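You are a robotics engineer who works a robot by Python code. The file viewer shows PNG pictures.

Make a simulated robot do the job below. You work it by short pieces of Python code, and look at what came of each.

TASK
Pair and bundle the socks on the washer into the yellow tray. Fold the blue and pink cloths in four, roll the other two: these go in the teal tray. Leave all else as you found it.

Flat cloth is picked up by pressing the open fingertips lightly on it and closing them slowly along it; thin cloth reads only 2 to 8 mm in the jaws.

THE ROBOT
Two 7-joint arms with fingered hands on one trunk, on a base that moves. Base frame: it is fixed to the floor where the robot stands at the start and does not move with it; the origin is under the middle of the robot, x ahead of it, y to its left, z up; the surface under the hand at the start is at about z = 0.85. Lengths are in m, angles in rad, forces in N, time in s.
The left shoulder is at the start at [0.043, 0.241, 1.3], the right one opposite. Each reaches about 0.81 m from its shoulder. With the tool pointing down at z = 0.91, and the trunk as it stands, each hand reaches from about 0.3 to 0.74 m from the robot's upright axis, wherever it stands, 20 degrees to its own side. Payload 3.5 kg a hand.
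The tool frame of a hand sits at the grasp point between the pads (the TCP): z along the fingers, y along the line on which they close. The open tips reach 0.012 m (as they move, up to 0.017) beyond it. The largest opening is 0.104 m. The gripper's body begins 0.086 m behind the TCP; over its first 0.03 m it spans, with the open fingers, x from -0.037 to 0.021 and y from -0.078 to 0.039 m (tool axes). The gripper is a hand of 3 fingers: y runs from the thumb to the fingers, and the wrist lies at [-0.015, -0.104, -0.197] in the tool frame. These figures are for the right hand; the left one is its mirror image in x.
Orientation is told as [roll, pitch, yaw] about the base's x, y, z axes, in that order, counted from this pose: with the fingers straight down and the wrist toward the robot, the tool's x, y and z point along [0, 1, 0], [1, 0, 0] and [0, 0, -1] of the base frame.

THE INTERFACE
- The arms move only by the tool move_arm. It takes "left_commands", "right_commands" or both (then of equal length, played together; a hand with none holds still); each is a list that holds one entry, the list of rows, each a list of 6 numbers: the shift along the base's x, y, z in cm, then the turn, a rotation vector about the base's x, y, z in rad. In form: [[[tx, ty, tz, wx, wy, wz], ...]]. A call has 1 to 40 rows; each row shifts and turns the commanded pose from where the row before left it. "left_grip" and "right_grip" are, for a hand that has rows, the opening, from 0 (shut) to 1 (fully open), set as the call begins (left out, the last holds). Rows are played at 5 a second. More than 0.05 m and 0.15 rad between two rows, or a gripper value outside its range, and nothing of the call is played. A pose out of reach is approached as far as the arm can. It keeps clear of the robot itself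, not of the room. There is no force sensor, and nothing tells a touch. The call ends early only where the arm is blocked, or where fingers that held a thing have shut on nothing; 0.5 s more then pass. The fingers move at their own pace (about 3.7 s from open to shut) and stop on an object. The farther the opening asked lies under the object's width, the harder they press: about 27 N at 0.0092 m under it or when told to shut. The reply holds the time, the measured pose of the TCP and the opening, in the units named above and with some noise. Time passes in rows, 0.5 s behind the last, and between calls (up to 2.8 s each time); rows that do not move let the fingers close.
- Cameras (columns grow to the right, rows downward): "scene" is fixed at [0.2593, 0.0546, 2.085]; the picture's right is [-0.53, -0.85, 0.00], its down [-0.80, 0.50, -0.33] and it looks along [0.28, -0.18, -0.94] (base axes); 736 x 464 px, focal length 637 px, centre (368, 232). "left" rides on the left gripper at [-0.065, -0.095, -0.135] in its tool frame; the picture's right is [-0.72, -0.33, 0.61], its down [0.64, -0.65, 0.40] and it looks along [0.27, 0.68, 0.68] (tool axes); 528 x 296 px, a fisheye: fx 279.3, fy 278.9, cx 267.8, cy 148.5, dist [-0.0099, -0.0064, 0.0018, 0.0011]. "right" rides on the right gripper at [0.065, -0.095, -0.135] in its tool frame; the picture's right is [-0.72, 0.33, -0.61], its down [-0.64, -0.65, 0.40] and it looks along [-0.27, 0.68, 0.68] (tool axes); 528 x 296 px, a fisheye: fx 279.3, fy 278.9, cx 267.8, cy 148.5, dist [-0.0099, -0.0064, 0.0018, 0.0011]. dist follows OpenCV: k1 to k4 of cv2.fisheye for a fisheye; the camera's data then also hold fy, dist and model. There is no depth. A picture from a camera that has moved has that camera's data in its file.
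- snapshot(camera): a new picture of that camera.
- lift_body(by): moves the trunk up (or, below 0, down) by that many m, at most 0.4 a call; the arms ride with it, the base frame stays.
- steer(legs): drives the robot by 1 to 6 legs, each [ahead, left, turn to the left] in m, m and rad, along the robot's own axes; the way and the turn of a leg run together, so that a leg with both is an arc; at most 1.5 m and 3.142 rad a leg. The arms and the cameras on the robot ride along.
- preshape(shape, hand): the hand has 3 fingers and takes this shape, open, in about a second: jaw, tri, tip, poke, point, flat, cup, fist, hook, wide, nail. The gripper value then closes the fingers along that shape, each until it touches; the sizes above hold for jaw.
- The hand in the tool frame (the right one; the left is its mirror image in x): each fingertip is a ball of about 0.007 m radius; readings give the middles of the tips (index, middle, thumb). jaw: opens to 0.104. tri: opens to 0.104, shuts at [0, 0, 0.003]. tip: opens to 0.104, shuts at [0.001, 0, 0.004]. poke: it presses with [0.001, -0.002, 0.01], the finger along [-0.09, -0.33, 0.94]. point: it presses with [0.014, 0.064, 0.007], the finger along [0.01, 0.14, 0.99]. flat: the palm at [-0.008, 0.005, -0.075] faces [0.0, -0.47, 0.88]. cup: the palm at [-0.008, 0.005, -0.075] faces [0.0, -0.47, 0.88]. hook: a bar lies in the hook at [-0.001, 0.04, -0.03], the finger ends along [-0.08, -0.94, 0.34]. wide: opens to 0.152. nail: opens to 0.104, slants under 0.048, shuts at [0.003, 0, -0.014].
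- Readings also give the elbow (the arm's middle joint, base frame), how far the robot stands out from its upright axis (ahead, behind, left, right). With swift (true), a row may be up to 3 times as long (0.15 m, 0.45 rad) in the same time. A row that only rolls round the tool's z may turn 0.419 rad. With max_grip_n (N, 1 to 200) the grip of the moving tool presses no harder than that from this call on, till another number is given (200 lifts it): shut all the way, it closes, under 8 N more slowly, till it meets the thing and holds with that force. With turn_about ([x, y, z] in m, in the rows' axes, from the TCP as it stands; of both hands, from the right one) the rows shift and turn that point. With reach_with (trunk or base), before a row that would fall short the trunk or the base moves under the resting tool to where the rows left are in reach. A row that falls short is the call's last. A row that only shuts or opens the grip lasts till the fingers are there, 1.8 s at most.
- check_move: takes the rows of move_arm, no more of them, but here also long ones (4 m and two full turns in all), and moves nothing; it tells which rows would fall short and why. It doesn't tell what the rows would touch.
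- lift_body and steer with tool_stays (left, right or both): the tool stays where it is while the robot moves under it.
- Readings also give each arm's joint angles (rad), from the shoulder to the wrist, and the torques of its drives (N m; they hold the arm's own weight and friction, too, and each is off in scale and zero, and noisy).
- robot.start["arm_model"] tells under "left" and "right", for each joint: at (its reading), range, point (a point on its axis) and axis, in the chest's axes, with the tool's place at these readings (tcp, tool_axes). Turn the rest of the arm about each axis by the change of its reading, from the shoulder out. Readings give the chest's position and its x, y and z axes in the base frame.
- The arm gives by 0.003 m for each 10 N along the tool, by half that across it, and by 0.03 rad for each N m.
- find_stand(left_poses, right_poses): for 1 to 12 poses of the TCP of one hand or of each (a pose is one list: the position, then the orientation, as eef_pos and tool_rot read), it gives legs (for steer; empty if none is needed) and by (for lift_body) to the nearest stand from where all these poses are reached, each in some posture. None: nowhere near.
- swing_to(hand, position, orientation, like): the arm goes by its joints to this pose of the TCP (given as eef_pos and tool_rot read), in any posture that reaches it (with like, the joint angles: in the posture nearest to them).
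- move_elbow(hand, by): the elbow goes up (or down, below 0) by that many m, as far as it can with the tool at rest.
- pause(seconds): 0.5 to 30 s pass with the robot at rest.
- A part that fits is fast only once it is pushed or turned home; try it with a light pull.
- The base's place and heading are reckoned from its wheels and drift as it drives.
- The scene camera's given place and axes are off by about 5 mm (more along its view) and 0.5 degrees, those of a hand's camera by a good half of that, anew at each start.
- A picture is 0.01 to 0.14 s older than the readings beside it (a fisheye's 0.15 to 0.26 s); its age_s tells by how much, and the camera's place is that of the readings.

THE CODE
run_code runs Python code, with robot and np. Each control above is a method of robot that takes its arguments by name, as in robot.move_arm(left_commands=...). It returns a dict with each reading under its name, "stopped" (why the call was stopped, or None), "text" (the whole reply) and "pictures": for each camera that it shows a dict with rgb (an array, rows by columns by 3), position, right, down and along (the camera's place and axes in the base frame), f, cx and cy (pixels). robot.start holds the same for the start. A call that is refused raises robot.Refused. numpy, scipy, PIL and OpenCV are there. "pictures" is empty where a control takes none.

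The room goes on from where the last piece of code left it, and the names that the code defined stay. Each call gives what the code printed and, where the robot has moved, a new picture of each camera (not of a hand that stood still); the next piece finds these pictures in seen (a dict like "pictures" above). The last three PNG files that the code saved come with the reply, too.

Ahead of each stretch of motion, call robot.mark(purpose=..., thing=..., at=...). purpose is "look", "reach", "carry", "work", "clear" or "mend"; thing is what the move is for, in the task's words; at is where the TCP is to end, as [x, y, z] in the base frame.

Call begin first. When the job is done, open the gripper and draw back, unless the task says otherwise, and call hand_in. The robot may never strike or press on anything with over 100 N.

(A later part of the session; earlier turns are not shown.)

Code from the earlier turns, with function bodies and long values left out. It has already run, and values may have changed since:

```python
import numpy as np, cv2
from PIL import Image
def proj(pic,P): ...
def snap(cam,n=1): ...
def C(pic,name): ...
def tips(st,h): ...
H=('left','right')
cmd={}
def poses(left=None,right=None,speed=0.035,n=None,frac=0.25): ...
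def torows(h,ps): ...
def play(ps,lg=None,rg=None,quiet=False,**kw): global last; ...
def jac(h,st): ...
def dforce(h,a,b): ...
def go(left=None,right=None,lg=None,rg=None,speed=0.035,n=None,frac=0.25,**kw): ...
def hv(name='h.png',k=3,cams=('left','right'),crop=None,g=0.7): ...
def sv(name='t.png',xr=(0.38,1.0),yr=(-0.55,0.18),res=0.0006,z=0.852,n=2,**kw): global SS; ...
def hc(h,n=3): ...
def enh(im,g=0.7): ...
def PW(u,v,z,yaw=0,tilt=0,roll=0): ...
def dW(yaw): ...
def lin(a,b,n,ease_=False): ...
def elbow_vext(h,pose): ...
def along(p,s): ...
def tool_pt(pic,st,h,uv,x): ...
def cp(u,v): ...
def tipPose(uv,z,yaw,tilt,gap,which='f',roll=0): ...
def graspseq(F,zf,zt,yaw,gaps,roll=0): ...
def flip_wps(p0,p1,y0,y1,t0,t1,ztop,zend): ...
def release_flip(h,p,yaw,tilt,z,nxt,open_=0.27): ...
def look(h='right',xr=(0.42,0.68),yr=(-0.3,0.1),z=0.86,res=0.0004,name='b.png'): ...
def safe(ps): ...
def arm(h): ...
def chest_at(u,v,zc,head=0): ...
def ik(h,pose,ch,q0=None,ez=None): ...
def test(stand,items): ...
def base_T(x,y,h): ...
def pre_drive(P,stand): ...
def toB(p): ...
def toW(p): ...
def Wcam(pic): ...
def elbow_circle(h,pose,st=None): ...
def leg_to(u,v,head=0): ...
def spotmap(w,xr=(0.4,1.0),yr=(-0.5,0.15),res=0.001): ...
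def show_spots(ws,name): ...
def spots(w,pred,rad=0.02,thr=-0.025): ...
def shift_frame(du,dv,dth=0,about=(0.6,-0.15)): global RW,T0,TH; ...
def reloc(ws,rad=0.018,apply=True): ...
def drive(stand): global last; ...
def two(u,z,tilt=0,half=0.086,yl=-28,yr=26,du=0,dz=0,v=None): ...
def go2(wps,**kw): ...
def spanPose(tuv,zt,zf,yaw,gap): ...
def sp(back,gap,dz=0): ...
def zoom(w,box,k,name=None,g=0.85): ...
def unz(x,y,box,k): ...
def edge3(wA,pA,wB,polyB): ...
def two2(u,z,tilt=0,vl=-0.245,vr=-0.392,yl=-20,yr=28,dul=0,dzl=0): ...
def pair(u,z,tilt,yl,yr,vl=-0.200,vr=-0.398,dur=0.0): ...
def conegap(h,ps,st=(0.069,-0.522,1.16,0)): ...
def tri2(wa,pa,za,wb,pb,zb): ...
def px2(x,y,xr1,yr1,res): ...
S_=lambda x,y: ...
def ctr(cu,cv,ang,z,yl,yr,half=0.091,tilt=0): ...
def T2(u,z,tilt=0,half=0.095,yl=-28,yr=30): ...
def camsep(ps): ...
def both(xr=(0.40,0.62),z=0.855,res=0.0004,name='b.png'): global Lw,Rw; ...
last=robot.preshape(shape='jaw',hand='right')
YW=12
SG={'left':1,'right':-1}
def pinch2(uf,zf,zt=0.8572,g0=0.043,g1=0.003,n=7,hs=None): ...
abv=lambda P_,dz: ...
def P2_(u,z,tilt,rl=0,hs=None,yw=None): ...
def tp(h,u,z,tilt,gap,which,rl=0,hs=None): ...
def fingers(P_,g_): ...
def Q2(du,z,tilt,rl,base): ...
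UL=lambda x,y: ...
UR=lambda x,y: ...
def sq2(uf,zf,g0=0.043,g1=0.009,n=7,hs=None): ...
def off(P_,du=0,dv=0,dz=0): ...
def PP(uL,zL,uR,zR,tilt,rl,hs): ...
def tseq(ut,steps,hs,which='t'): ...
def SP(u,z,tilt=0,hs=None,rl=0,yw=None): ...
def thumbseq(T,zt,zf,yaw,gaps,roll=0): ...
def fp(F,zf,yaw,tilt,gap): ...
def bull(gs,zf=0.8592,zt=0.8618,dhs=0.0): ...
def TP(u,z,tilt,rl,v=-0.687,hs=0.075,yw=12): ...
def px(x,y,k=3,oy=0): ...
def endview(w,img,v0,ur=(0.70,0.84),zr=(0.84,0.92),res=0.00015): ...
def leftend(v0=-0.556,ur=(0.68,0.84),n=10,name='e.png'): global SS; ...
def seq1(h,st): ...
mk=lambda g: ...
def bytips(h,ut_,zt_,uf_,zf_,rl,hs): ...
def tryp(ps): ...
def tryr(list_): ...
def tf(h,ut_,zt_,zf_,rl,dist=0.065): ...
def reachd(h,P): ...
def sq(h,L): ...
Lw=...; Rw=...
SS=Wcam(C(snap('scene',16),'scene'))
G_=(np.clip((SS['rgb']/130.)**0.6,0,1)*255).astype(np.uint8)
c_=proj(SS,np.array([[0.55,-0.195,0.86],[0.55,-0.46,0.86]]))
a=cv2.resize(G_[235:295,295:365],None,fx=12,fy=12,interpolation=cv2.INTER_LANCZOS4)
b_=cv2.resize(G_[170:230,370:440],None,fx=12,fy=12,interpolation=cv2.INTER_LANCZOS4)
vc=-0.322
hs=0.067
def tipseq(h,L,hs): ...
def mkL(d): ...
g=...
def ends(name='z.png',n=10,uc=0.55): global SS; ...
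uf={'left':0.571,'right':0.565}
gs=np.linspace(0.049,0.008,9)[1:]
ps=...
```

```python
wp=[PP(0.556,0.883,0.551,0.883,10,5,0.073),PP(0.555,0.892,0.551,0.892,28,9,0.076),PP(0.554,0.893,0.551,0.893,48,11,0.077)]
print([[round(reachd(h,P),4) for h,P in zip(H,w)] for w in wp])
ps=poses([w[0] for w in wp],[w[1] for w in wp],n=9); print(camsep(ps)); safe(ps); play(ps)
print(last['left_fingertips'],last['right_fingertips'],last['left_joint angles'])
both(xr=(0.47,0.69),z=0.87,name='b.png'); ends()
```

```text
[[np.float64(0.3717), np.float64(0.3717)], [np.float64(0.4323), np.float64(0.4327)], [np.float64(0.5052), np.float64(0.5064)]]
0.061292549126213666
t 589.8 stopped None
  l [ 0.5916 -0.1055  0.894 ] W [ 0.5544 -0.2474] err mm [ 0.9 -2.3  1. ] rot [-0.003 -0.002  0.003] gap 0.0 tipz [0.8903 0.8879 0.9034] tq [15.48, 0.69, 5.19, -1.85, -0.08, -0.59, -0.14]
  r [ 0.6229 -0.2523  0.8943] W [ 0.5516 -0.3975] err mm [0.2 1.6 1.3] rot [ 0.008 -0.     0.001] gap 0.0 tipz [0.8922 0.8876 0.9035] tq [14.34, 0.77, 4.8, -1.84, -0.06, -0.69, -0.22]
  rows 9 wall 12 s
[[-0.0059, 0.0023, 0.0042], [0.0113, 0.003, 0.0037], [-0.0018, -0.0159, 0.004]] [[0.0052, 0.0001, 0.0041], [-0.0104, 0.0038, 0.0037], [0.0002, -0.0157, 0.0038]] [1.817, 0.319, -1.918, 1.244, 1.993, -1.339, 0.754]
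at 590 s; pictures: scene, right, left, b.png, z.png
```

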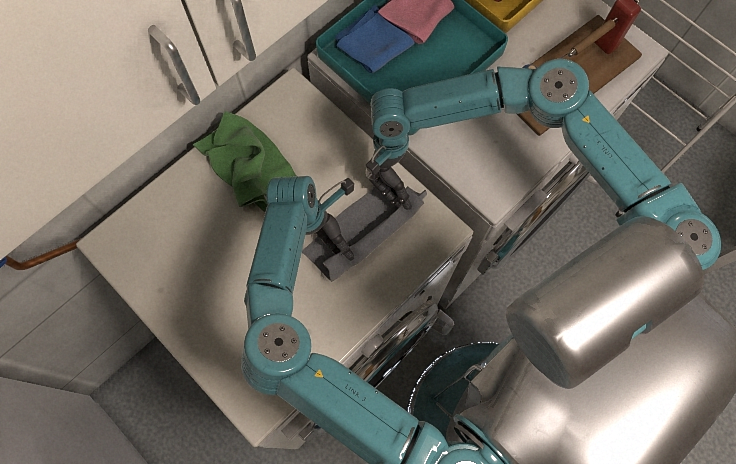

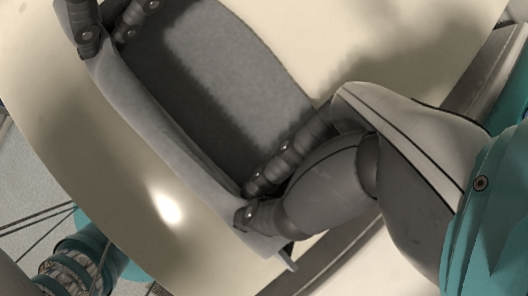

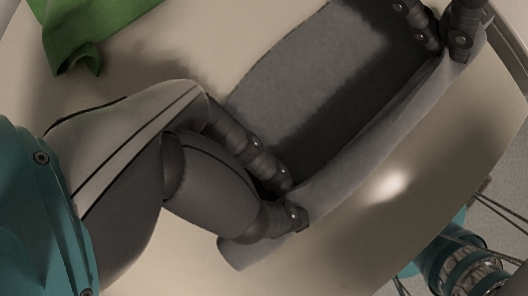

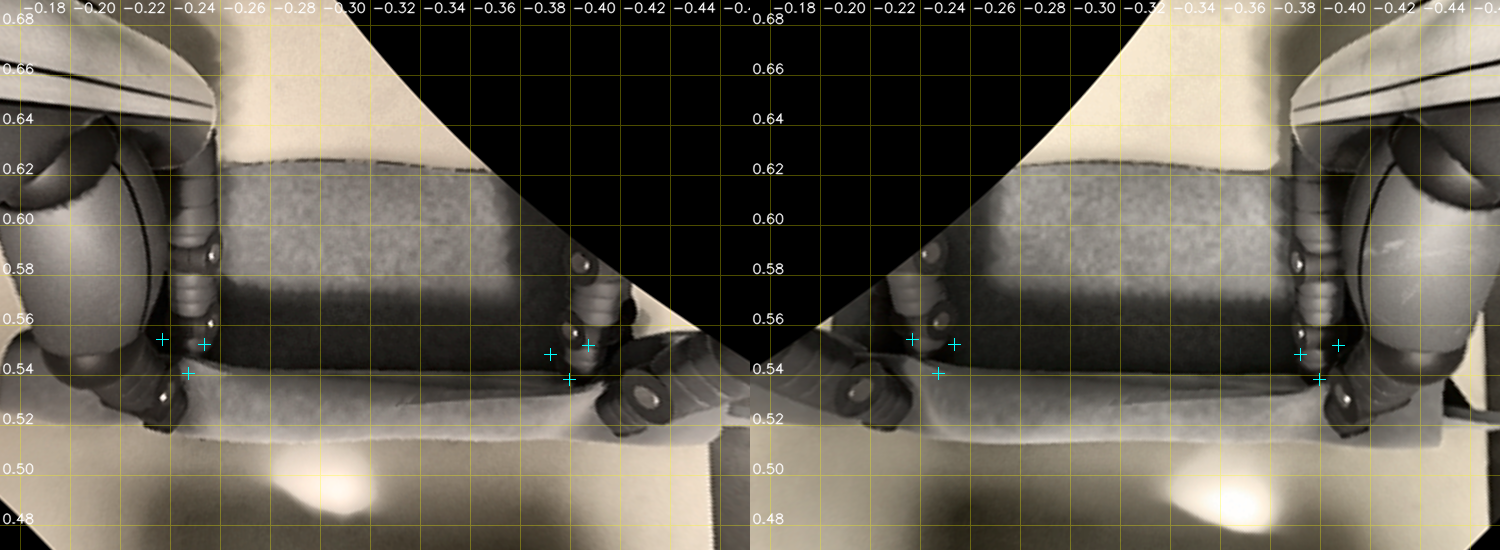

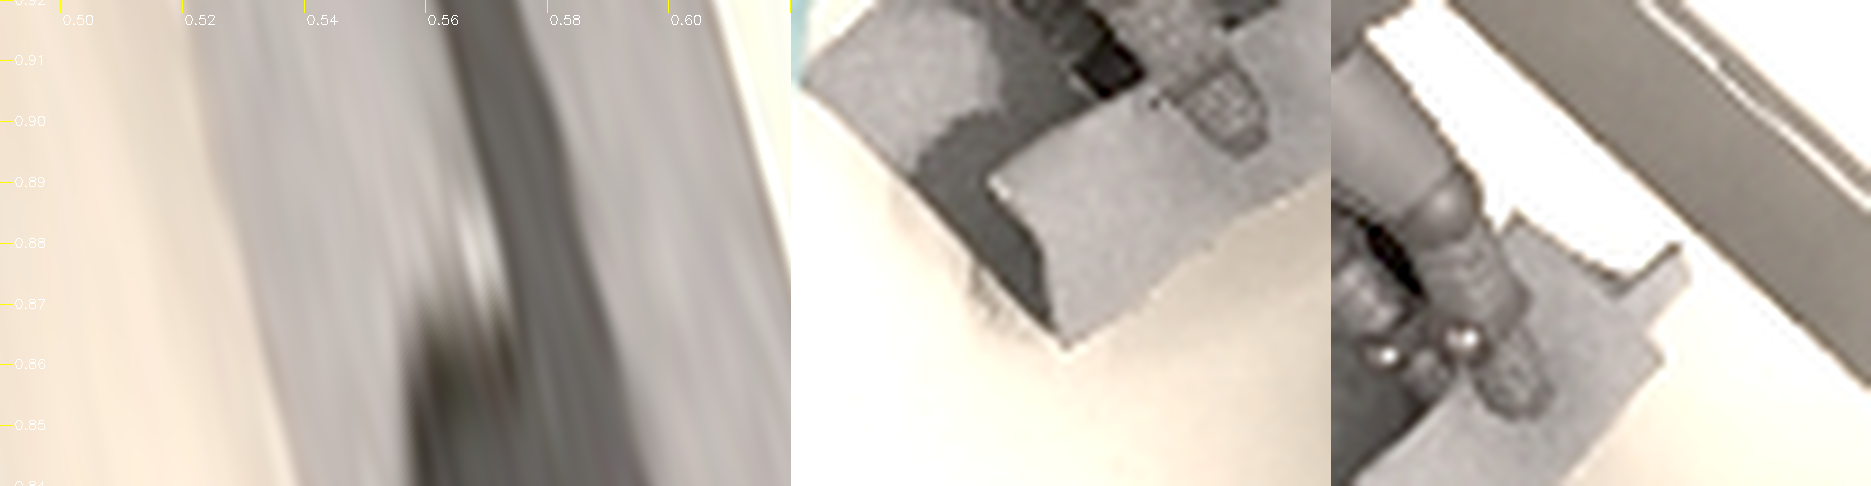

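```python
wp=[PP(0.551,0.886,0.548,0.886,57,13,0.076),PP(0.545,0.871,0.542,0.871,62,14,0.075)]
print([[round(reachd(h,P),4) for h,P in zip(H,w)] for w in wp])
def lowest(h,P):
    sx=-SG[h]; pts=np.array([[sx*x,y,z] for x in (-0.037,0.021) for y in (-0.078,0.039) for z in (-0.086,-0.116)]); return (P[0]+pts@P[1].T)[:,2].min()
print([lowest(h,P) for h,P in zip(H,wp[-1])])
ps=poses([w[0] for w in wp],[w[1] for w in wp],n=6); print(camsep(ps)); safe(ps); play(ps)
print(toW(tips(last,'left')),toW(tips(last,'right')),last['left_joint angles'])
both(xr=(0.47,0.69),z=0.87,name='b.png'); ends(uc=0.54)
```

```text
[[np.float64(0.5342), np.float64(0.5353)], [np.float64(0.548), np.float64(0.549)]]
[np.float64(0.8715380097979444), np.float64(0.8715380097979444)]
0.05527024426017733
t 591.5 stopped None
  l [ 0.5842 -0.1077  0.8752] W [ 0.5467 -0.2479] err mm [ 1.9 -0.5  4.2] rot [ 0.004 -0.016  0.001] gap 0.0 tipz [0.8719 0.8708 0.8879] tq [10.59, 0.25, 1.54, -0.15, -0.27, -0.24, -0.02]
  r [ 0.6148 -0.2529  0.8755] W [ 0.5436 -0.3962] err mm [1.4 1.1 4.5] rot [ 0.004 -0.019 -0.   ] gap 0.0 tipz [0.8741 0.8718 0.8878] tq [9.21, 0.32, 1.31, -0.31, -0.43, 0.14, -0.02]
  rows 6 wall 8 s
[[ 0.5441 -0.2542  0.8719]
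 [ 0.544  -0.2373  0.8708]
 [ 0.5352 -0.2473  0.8879]] [[ 0.5401 -0.3908  0.8741]
 [ 0.5416 -0.4075  0.8718]
 [ 0.5308 -0.3984  0.8878]] [1.684, 0.183, -1.894, 0.901, 2.1, -1.552, 0.63]
at 592 s; pictures: scene, right, left, b.png, z.png
```

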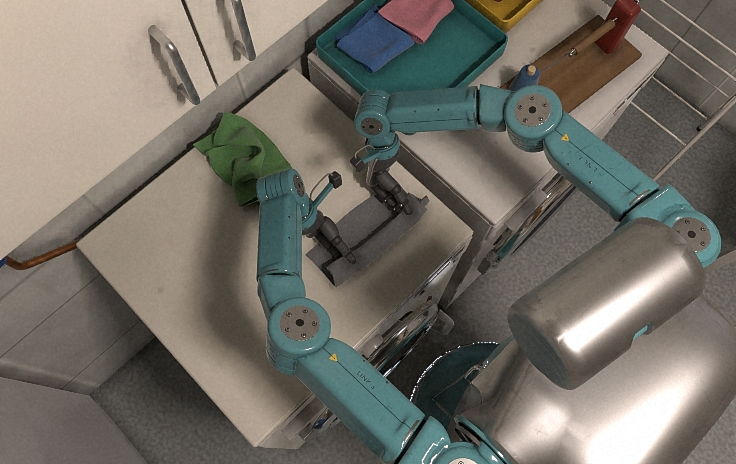

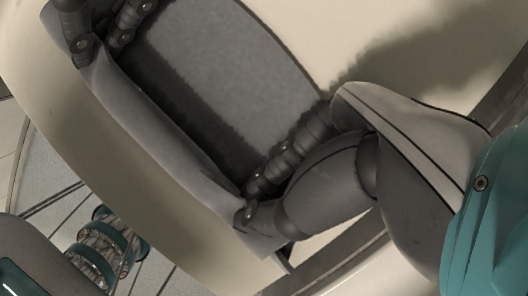

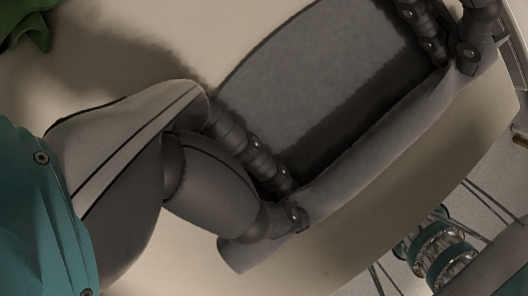

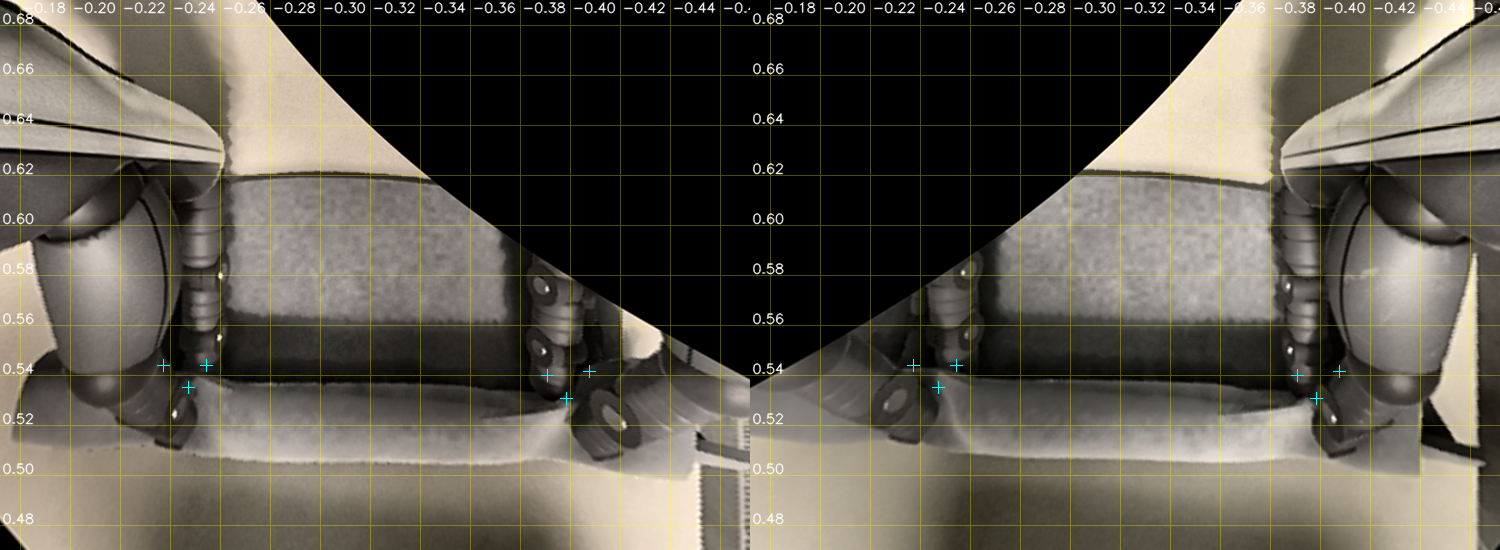

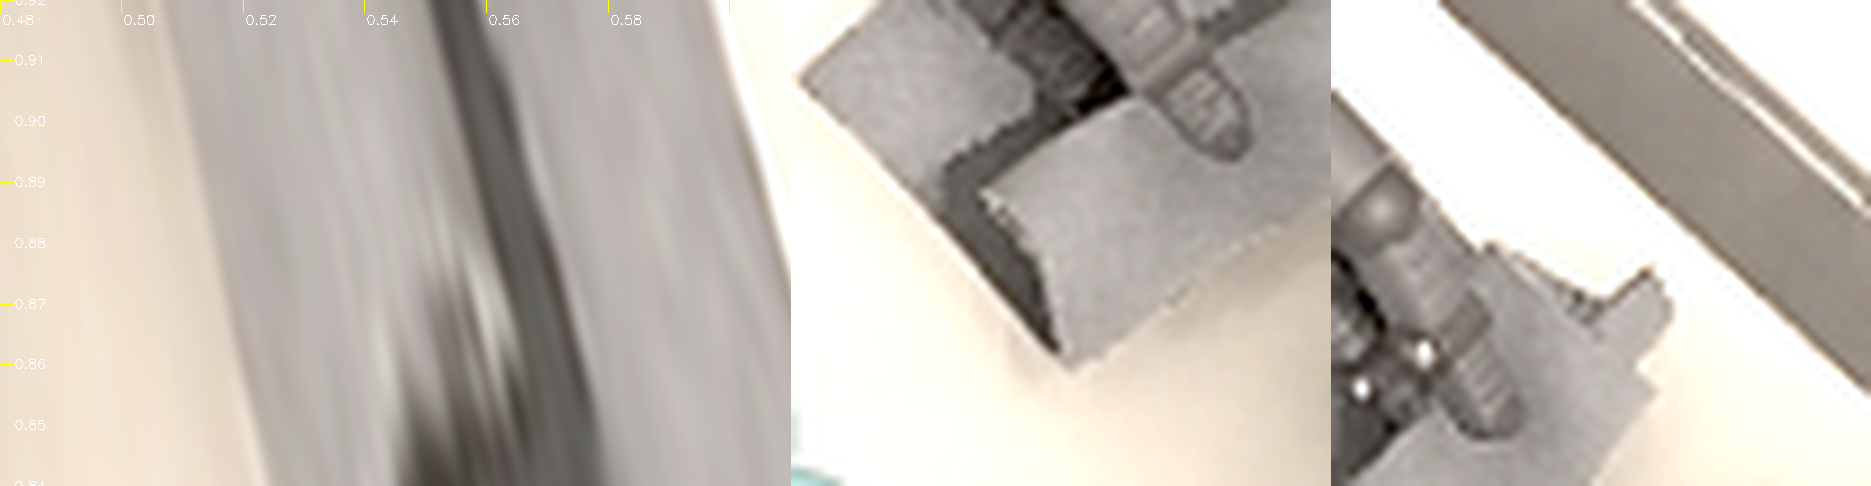

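```python
hs=0.075; ut={'left':0.5355,'right':0.5315}
ps=tseq(ut,[(0,0.8865,54,0.009,13),(0,0.886,46,0.013,12),(0,0.8865,38,0.016,11),(0,0.886,30,0.017,10)],hs)
print([fingers(p,g).round(3) for p,g in zip(ps['left'],(0.009,0.013,0.016,0.017))],np.round(torows('left',ps['left']),2))
ps2=tseq(ut,[(0,0.884,22,0.022,9),(0,0.880,14,0.027,8),(0,0.876,6,0.030,7),(0,0.874,-2,0.030,6),(-0.001,0.872,-10,0.030,5),(-0.001,0.871,-18,0.030,4)],hs)
print([fingers(p,g).round(3) for p,g in zip(ps2['left'],(0.022,0.027,0.03,0.03,0.03,0.03))])
safe(ps); play(ps,lg=0.017/0.104,rg=0.017/0.104,max_grip_n=20,quiet=True)
safe(ps2); play(ps2,lg=0.030/0.104,rg=0.030/0.104)
print(toW(tips(last,'left')),toW(tips(last,'right')))
both(xr=(0.47,0.69),z=0.868,name='b.png'); ends(uc=0.54)
```

```text
[array([ 0.549, -0.25 ,  0.868]), array([ 0.554, -0.251,  0.867]), array([ 0.559, -0.252,  0.868]), array([ 0.562, -0.253,  0.87 ])] [[ 0.02 -0.12  0.82  0.01 -0.14 -0.01]
 [ 0.23 -0.   -0.05  0.01 -0.14 -0.01]
 [ 0.21 -0.    0.13  0.02 -0.14 -0.01]
 [ 0.12 -0.    0.13  0.02 -0.14 -0.01]]
[array([ 0.568, -0.254,  0.871]), array([ 0.574, -0.255,  0.87 ]), array([ 0.578, -0.256,  0.871]), array([ 0.579, -0.256,  0.876]), array([ 0.577, -0.256,  0.88 ]), array([ 0.575, -0.256,  0.885])]
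t 594.6 stopped None
  l [ 0.5913 -0.1095  0.8819] W [ 0.5532 -0.2512] err mm [-0.7 -0.5  0.8] rot [-0.002 -0.002  0.001] gap 0.0297 tipz [0.8859 0.885  0.872 ] tq [11.68, 0.23, 5.41, 0.27, -0.63, -0.2, -0.03]
  r [ 0.6198 -0.249   0.8823] W [ 0.5493 -0.3936] err mm [-0.5 -0.6  1.2] rot [ 0.004  0.002 -0.002] gap 0.0286 tipz [0.8854 0.8845 0.872 ] tq [9.81, -0.33, 4.71, -0.28, -0.43, -0.24, -0.03]
  rows 6 wall 8 s
[[ 0.5733 -0.2619  0.8859]
 [ 0.5784 -0.2451  0.885 ]
 [ 0.5329 -0.2466  0.872 ]] [[ 0.5691 -0.3827  0.8854]
 [ 0.5738 -0.3999  0.8845]
 [ 0.5289 -0.3973  0.872 ]]
at 595 s; pictures: scene, right, left, b.png, z.png
```

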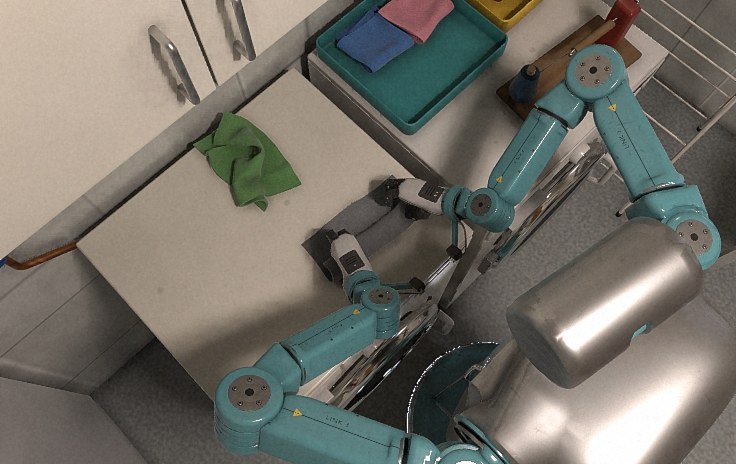

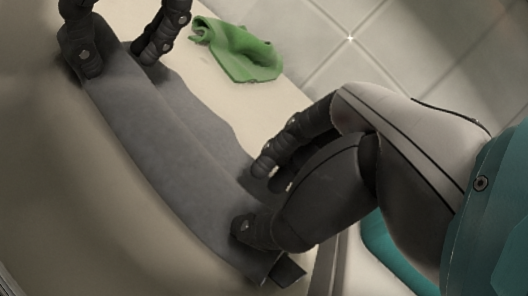

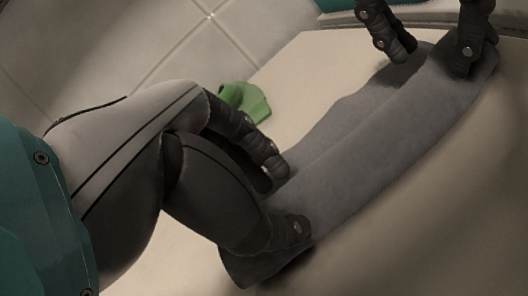

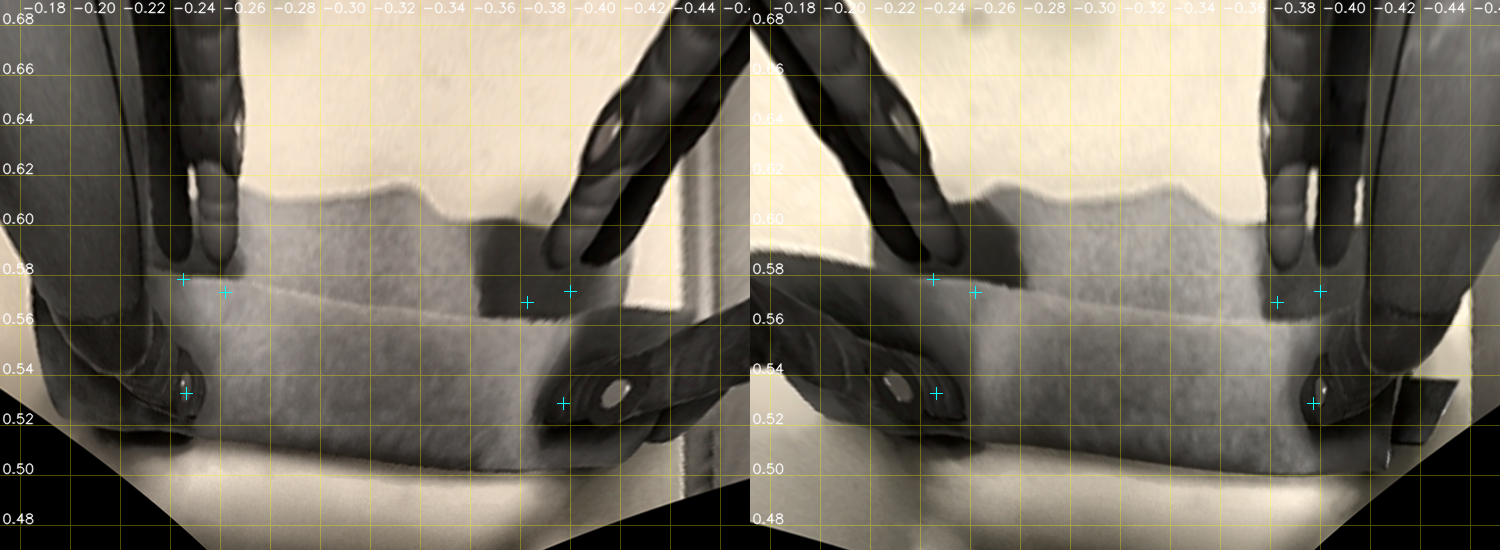

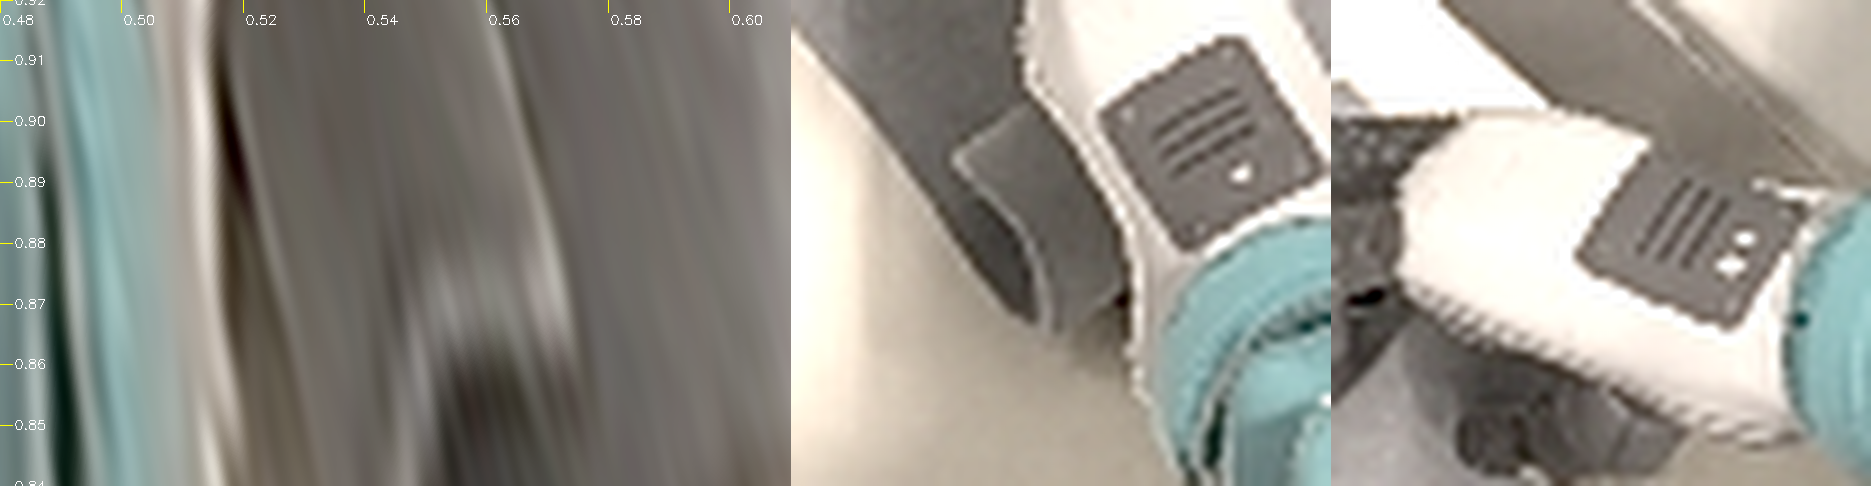

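```python
both(xr=(0.50,0.72),z=0.853,name='b.png')
sv('t.png',xr=(0.44,0.76),yr=(-0.50,-0.14),res=0.0004,grid=0.02)
```

```text
at 595 s; pictures: b.png, t.png
```

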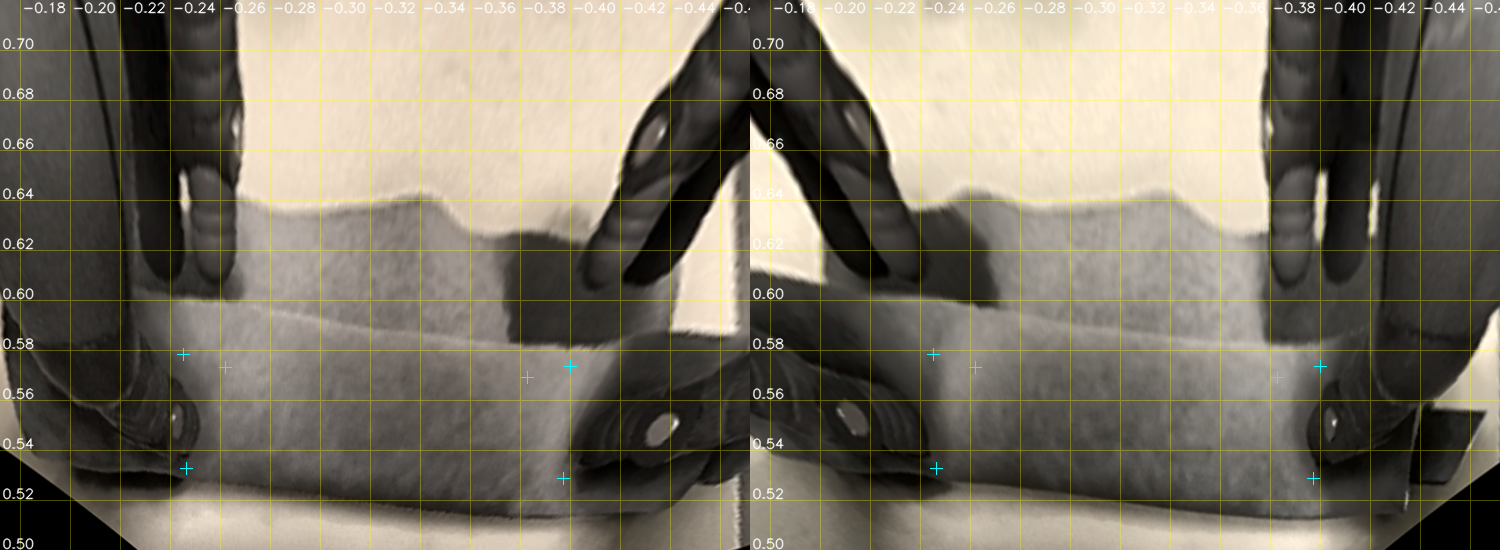

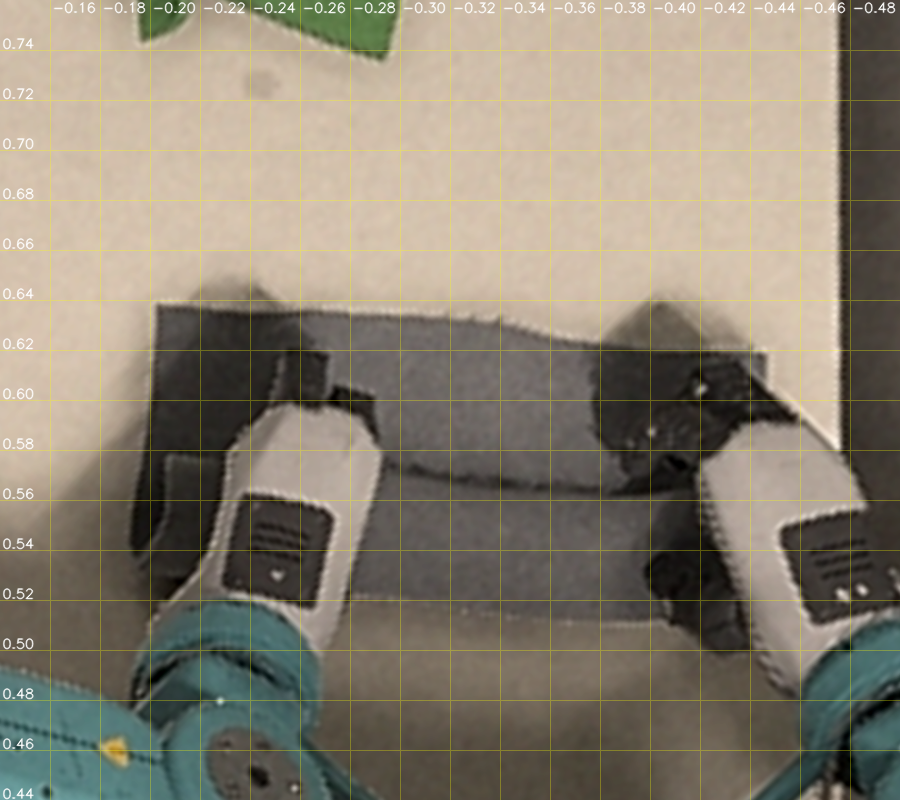

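```python
vc=-0.324
Tt={'left':(0.597,vc+0.088),'right':(0.583,vc-0.088)}
gs=np.linspace(0.043,0.003,8)
seqs={h:thumbseq(Tt[h],0.8598,0.8572,-SG[h]*YW,gs) for h in H}
robot.mark(purpose='mend',thing='grey cloth (to be rolled again)',at=[float(x) for x in (seqs['left'][0][0]+seqs['right'][0][0])/2])
wl={h:[off(cmd[h],0.004,0,0.018),off(seqs[h][0],-0.02,0,0.04),abv(seqs[h][0],0.018),seqs[h][0]] for h in H}
ps=poses(wl['left'],wl['right'],n=9); print(camsep(ps)); safe(ps); play(ps,lg=0.415,rg=0.415)
print(toW(tips(last,'left')),toW(tips(last,'right')))
both(xr=(0.50,0.72),z=0.853,name='b.png')
sv('t.png',xr=(0.44,0.76),yr=(-0.50,-0.14),res=0.0004,grid=0.02)
```

```text
0.07515282556052234
t 596.9 stopped None
  l [ 0.6588 -0.0848  0.8629] W [ 0.6246 -0.2425] err mm [-0.3 -0.6  0.9] rot [ 0.    -0.001 -0.002] gap 0.043 tipz [0.8579 0.8577 0.8615] tq [13.04, -0.43, 6.17, -1.21, -0.46, 0.06, 0.11]
  r [ 0.6819 -0.2471  0.8634] W [ 0.6102 -0.4058] err mm [-0.8  0.1  1.4] rot [ 0.003 -0.001  0.002] gap 0.0426 tipz [0.8583 0.8581 0.862 ] tq [12.07, 0.57, 5.17, -1.19, -0.35, 0.0, 0.06]
  rows 9 wall 7 s
[[ 0.6513 -0.2542  0.8579]
 [ 0.6538 -0.2378  0.8577]
 [ 0.5958 -0.236   0.8615]] [[ 0.637  -0.3939  0.8583]
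 [ 0.6406 -0.4104  0.8581]
 [ 0.5815 -0.4127  0.862 ]]
at 597 s; pictures: scene, right, left, b.png, t.png
```

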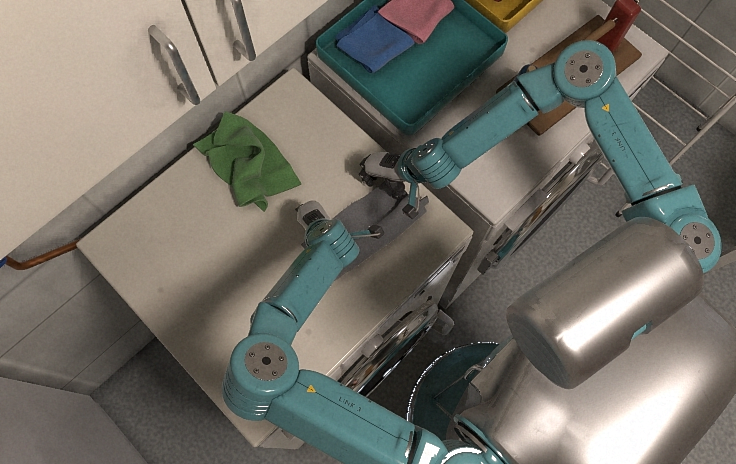

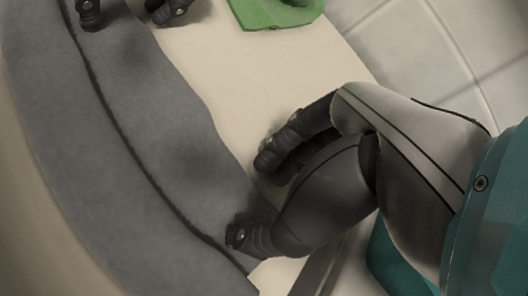

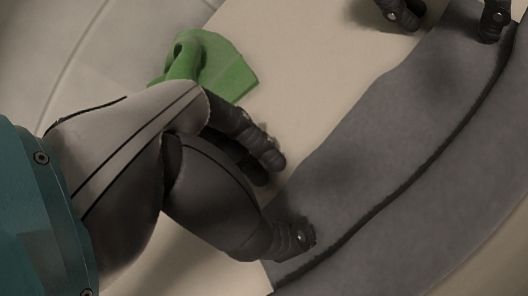

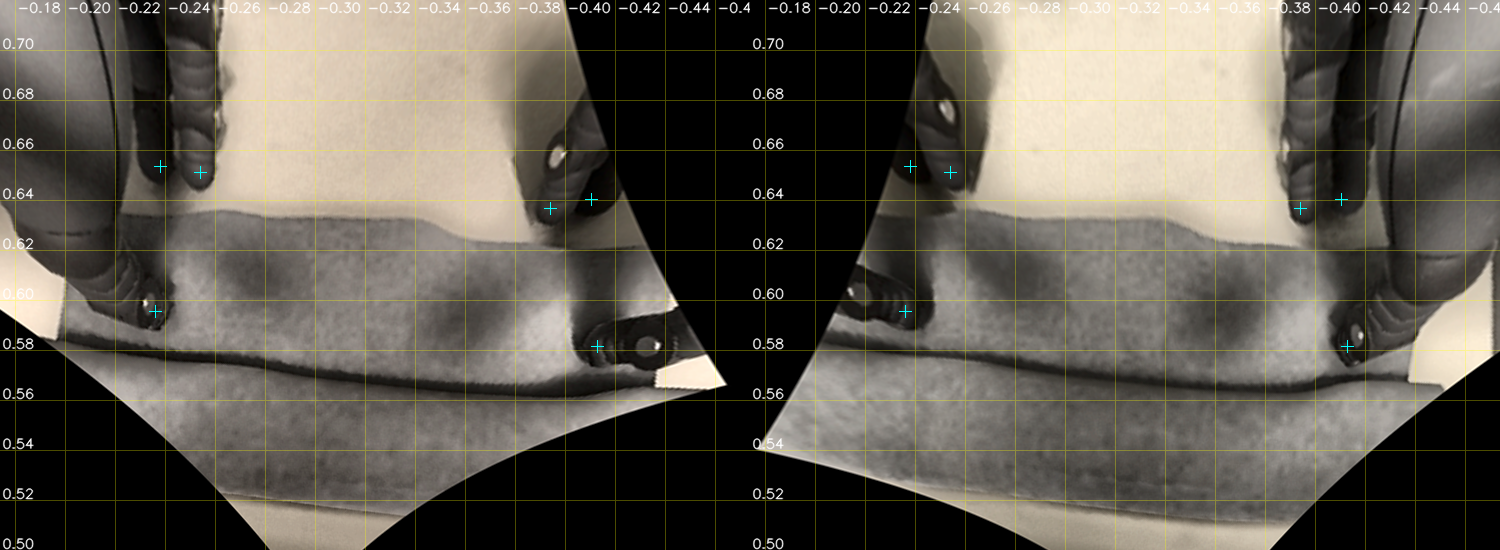

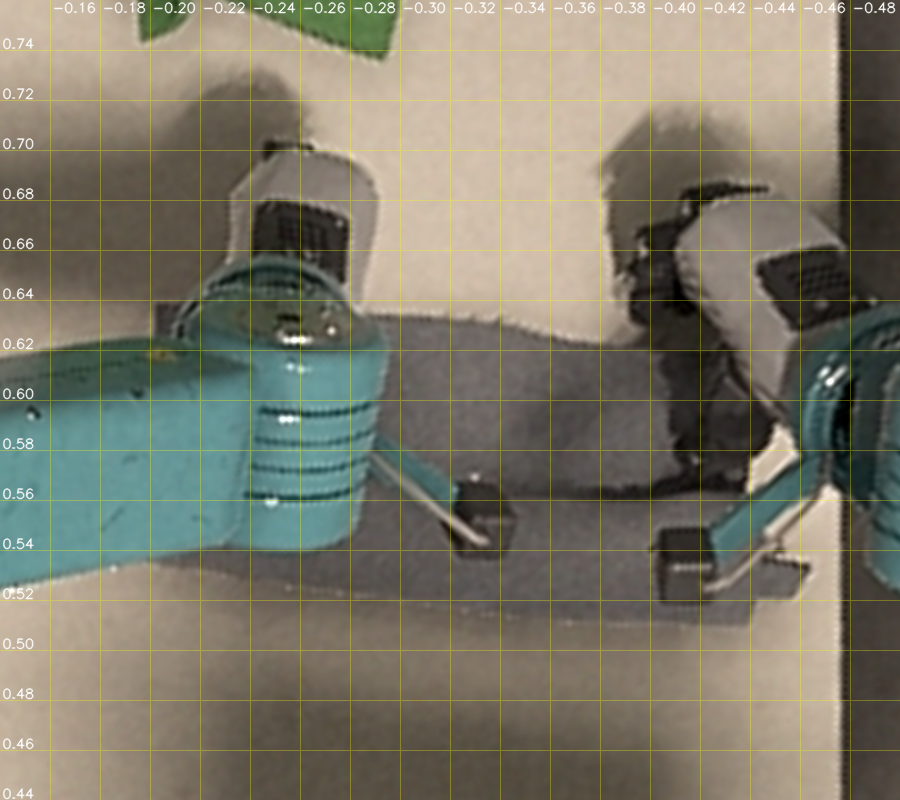

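```python
vc=-0.323; HS=0.068
uf={'left':0.563,'right':0.551}
seqs=sq2((uf['left'],uf['right']),(0.868,0.868),g0=0.043,g1=0.010,n=8)
robot.mark(purpose='reach',thing='grey cloth',at=[float(x) for x in (seqs['left'][0][0]+seqs['right'][0][0])/2])
wl={h:[off(cmd[h],-0.003,0,0.025),off(seqs[h][0],0.035,0,0.042),abv(seqs[h][0],0.030)] for h in H}
ps=poses(wl['left'],wl['right'],n=7); print(camsep(ps)); safe(ps); play(ps)
both(xr=(0.47,0.69),z=0.866,name='b.png'); ends(uc=0.54)
Image.fromarray(np.hstack([zoom(dict(rgb=enh(Lw['rgb'])),(170,150,370,296),4,g=1),zoom(dict(rgb=enh(Rw['rgb'])),(160,150,360,296),4,g=1)])).save('h.png')
```

```text
0.07041689530755615
t 598.8 stopped None
  l [ 0.573  -0.1122  0.8971] W [ 0.5348 -0.2497] err mm [-0.  -0.7  1.1] rot [-0.002  0.002 -0.001] gap 0.043 tipz [0.8989 0.8983 0.8889] tq [10.95, -0.33, 5.33, -0.43, -0.84, -0.17, 0.07]
  r [ 0.5946 -0.2581  0.8971] W [ 0.5227 -0.3967] err mm [-0.3  0.2  1.1] rot [ 0.002 -0.    -0.002] gap 0.0421 tipz [0.8989 0.8987 0.8888] tq [10.25, -0.53, 4.7, -0.48, -0.68, -0.3, 0.05]
  rows 7 wall 3 s
at 599 s; pictures: scene, right, left, b.png, z.png, h.png
```

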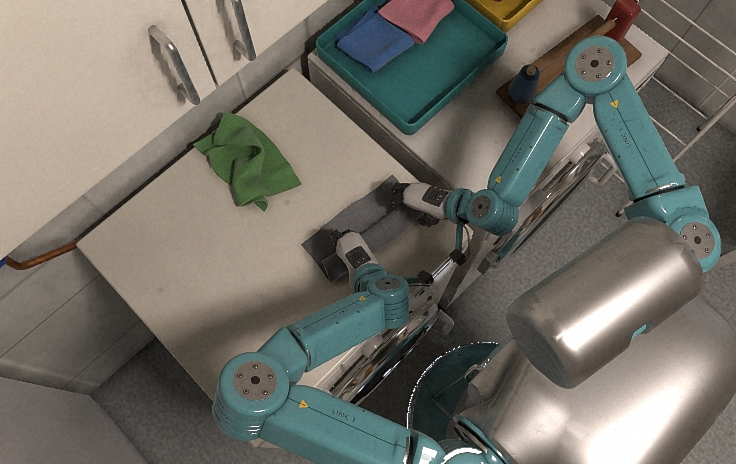

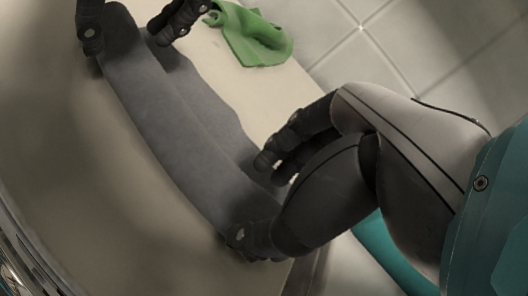

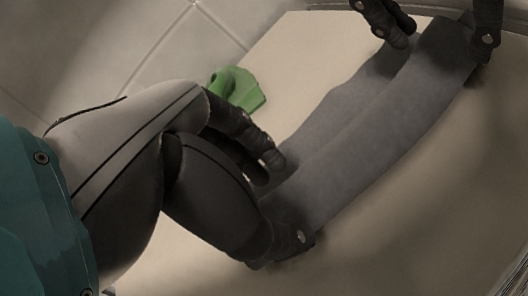

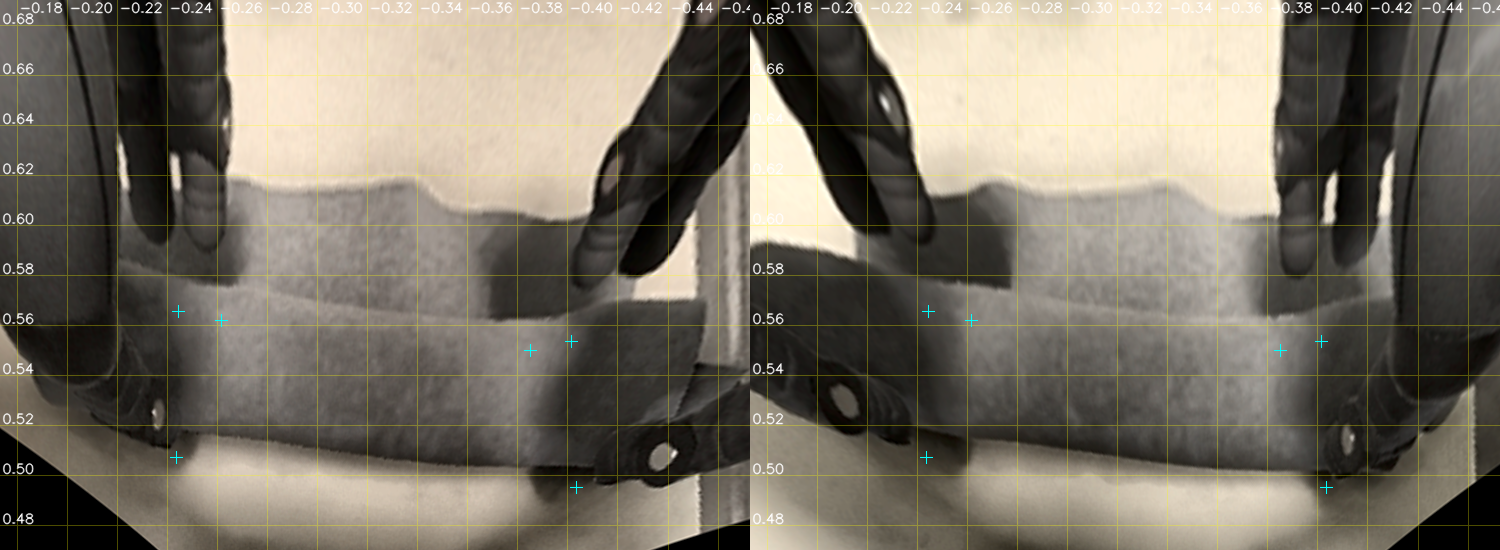

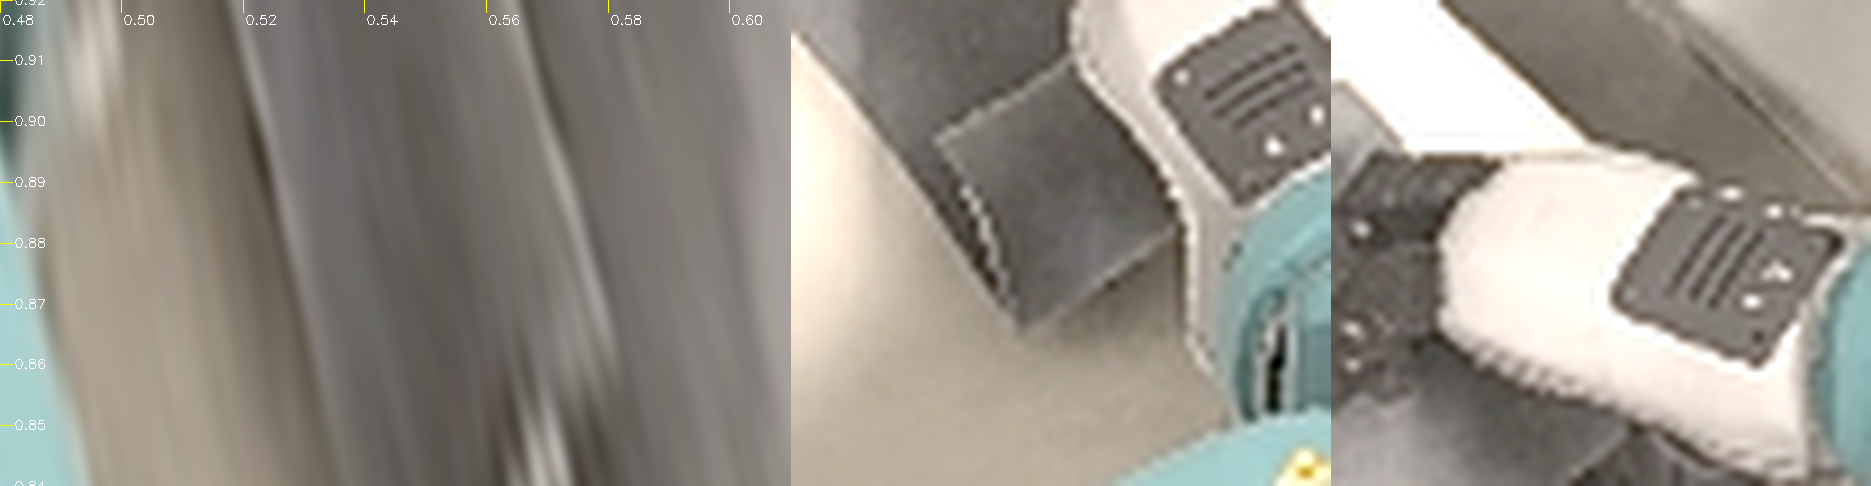

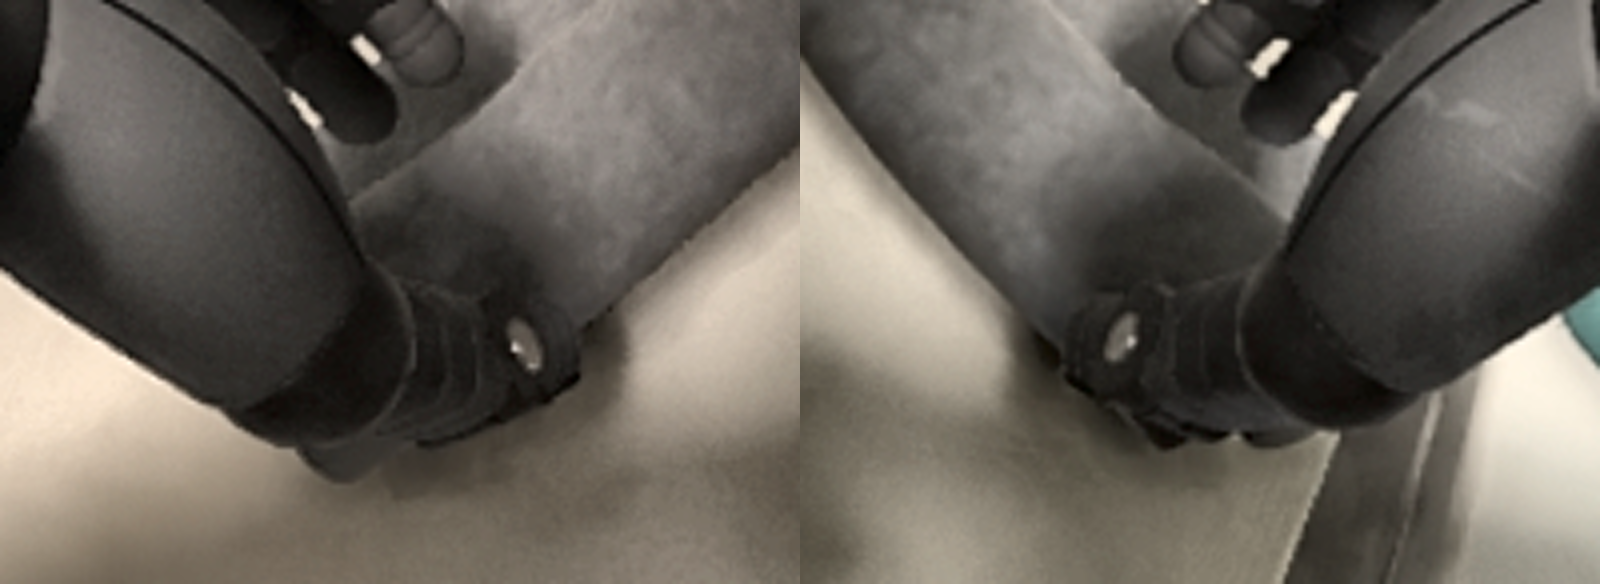

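```python
uf={'left':0.562,'right':0.549}
seqs=sq2((uf['left'],uf['right']),(0.868,0.868),g0=0.043,g1=0.010,n=8)
ps={h:lin(cmd[h],seqs[h][0],4,True) for h in H}; safe(ps); play(ps,quiet=True)
print(toW(tips(last,'left')),toW(tips(last,'right')))
ps={h:seqs[h][1:] for h in H}; print(camsep(ps))
robot.mark(purpose='work',thing='grey cloth',at=[float(x) for x in (ps['left'][-1][0]+ps['right'][-1][0])/2])
safe(ps); play(ps,lg=0,rg=0,max_grip_n=10)
print(last['left_fingertips'],last['right_fingertips'])
both(xr=(0.47,0.69),z=0.868,name='b.png'); ends(uc=0.54)
```

```text
[[ 0.5606 -0.2611  0.8694]
 [ 0.5645 -0.2441  0.8688]
 [ 0.5058 -0.2432  0.8594]] [[ 0.5485 -0.3845  0.8704]
 [ 0.5515 -0.4015  0.8699]
 [ 0.4931 -0.4034  0.86  ]]
0.07121635244728514
t 602.1 stopped None
  l [ 0.5879 -0.113   0.8696] W [ 0.5491 -0.2539] err mm [-0.4 -1.6  2.5] rot [-0.002 -0.005 -0.003] gap 0.0097 tipz [0.8695 0.868  0.8593] tq [9.64, 0.34, 3.33, 0.67, 0.21, -0.04, -0.09]
  r [ 0.6068 -0.2509  0.87  ] W [ 0.5362 -0.3925] err mm [-0.8  1.   2.9] rot [ 0.006 -0.001  0.004] gap 0.0071 tipz [0.8695 0.8685 0.861 ] tq [8.46, 0.62, 3.02, -0.05, 0.09, -0.29, -0.08]
  rows 7 wall 12 s
[[-0.0061, 0.0096, 0.0038], [0.0121, 0.0087, 0.005], [-0.0009, -0.019, 0.0038]] [[0.0064, 0.0094, 0.0041], [-0.0126, 0.0072, 0.0043], [0.0022, -0.0175, 0.003]]
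at 603 s; pictures: scene, right, left, b.png, z.png
```

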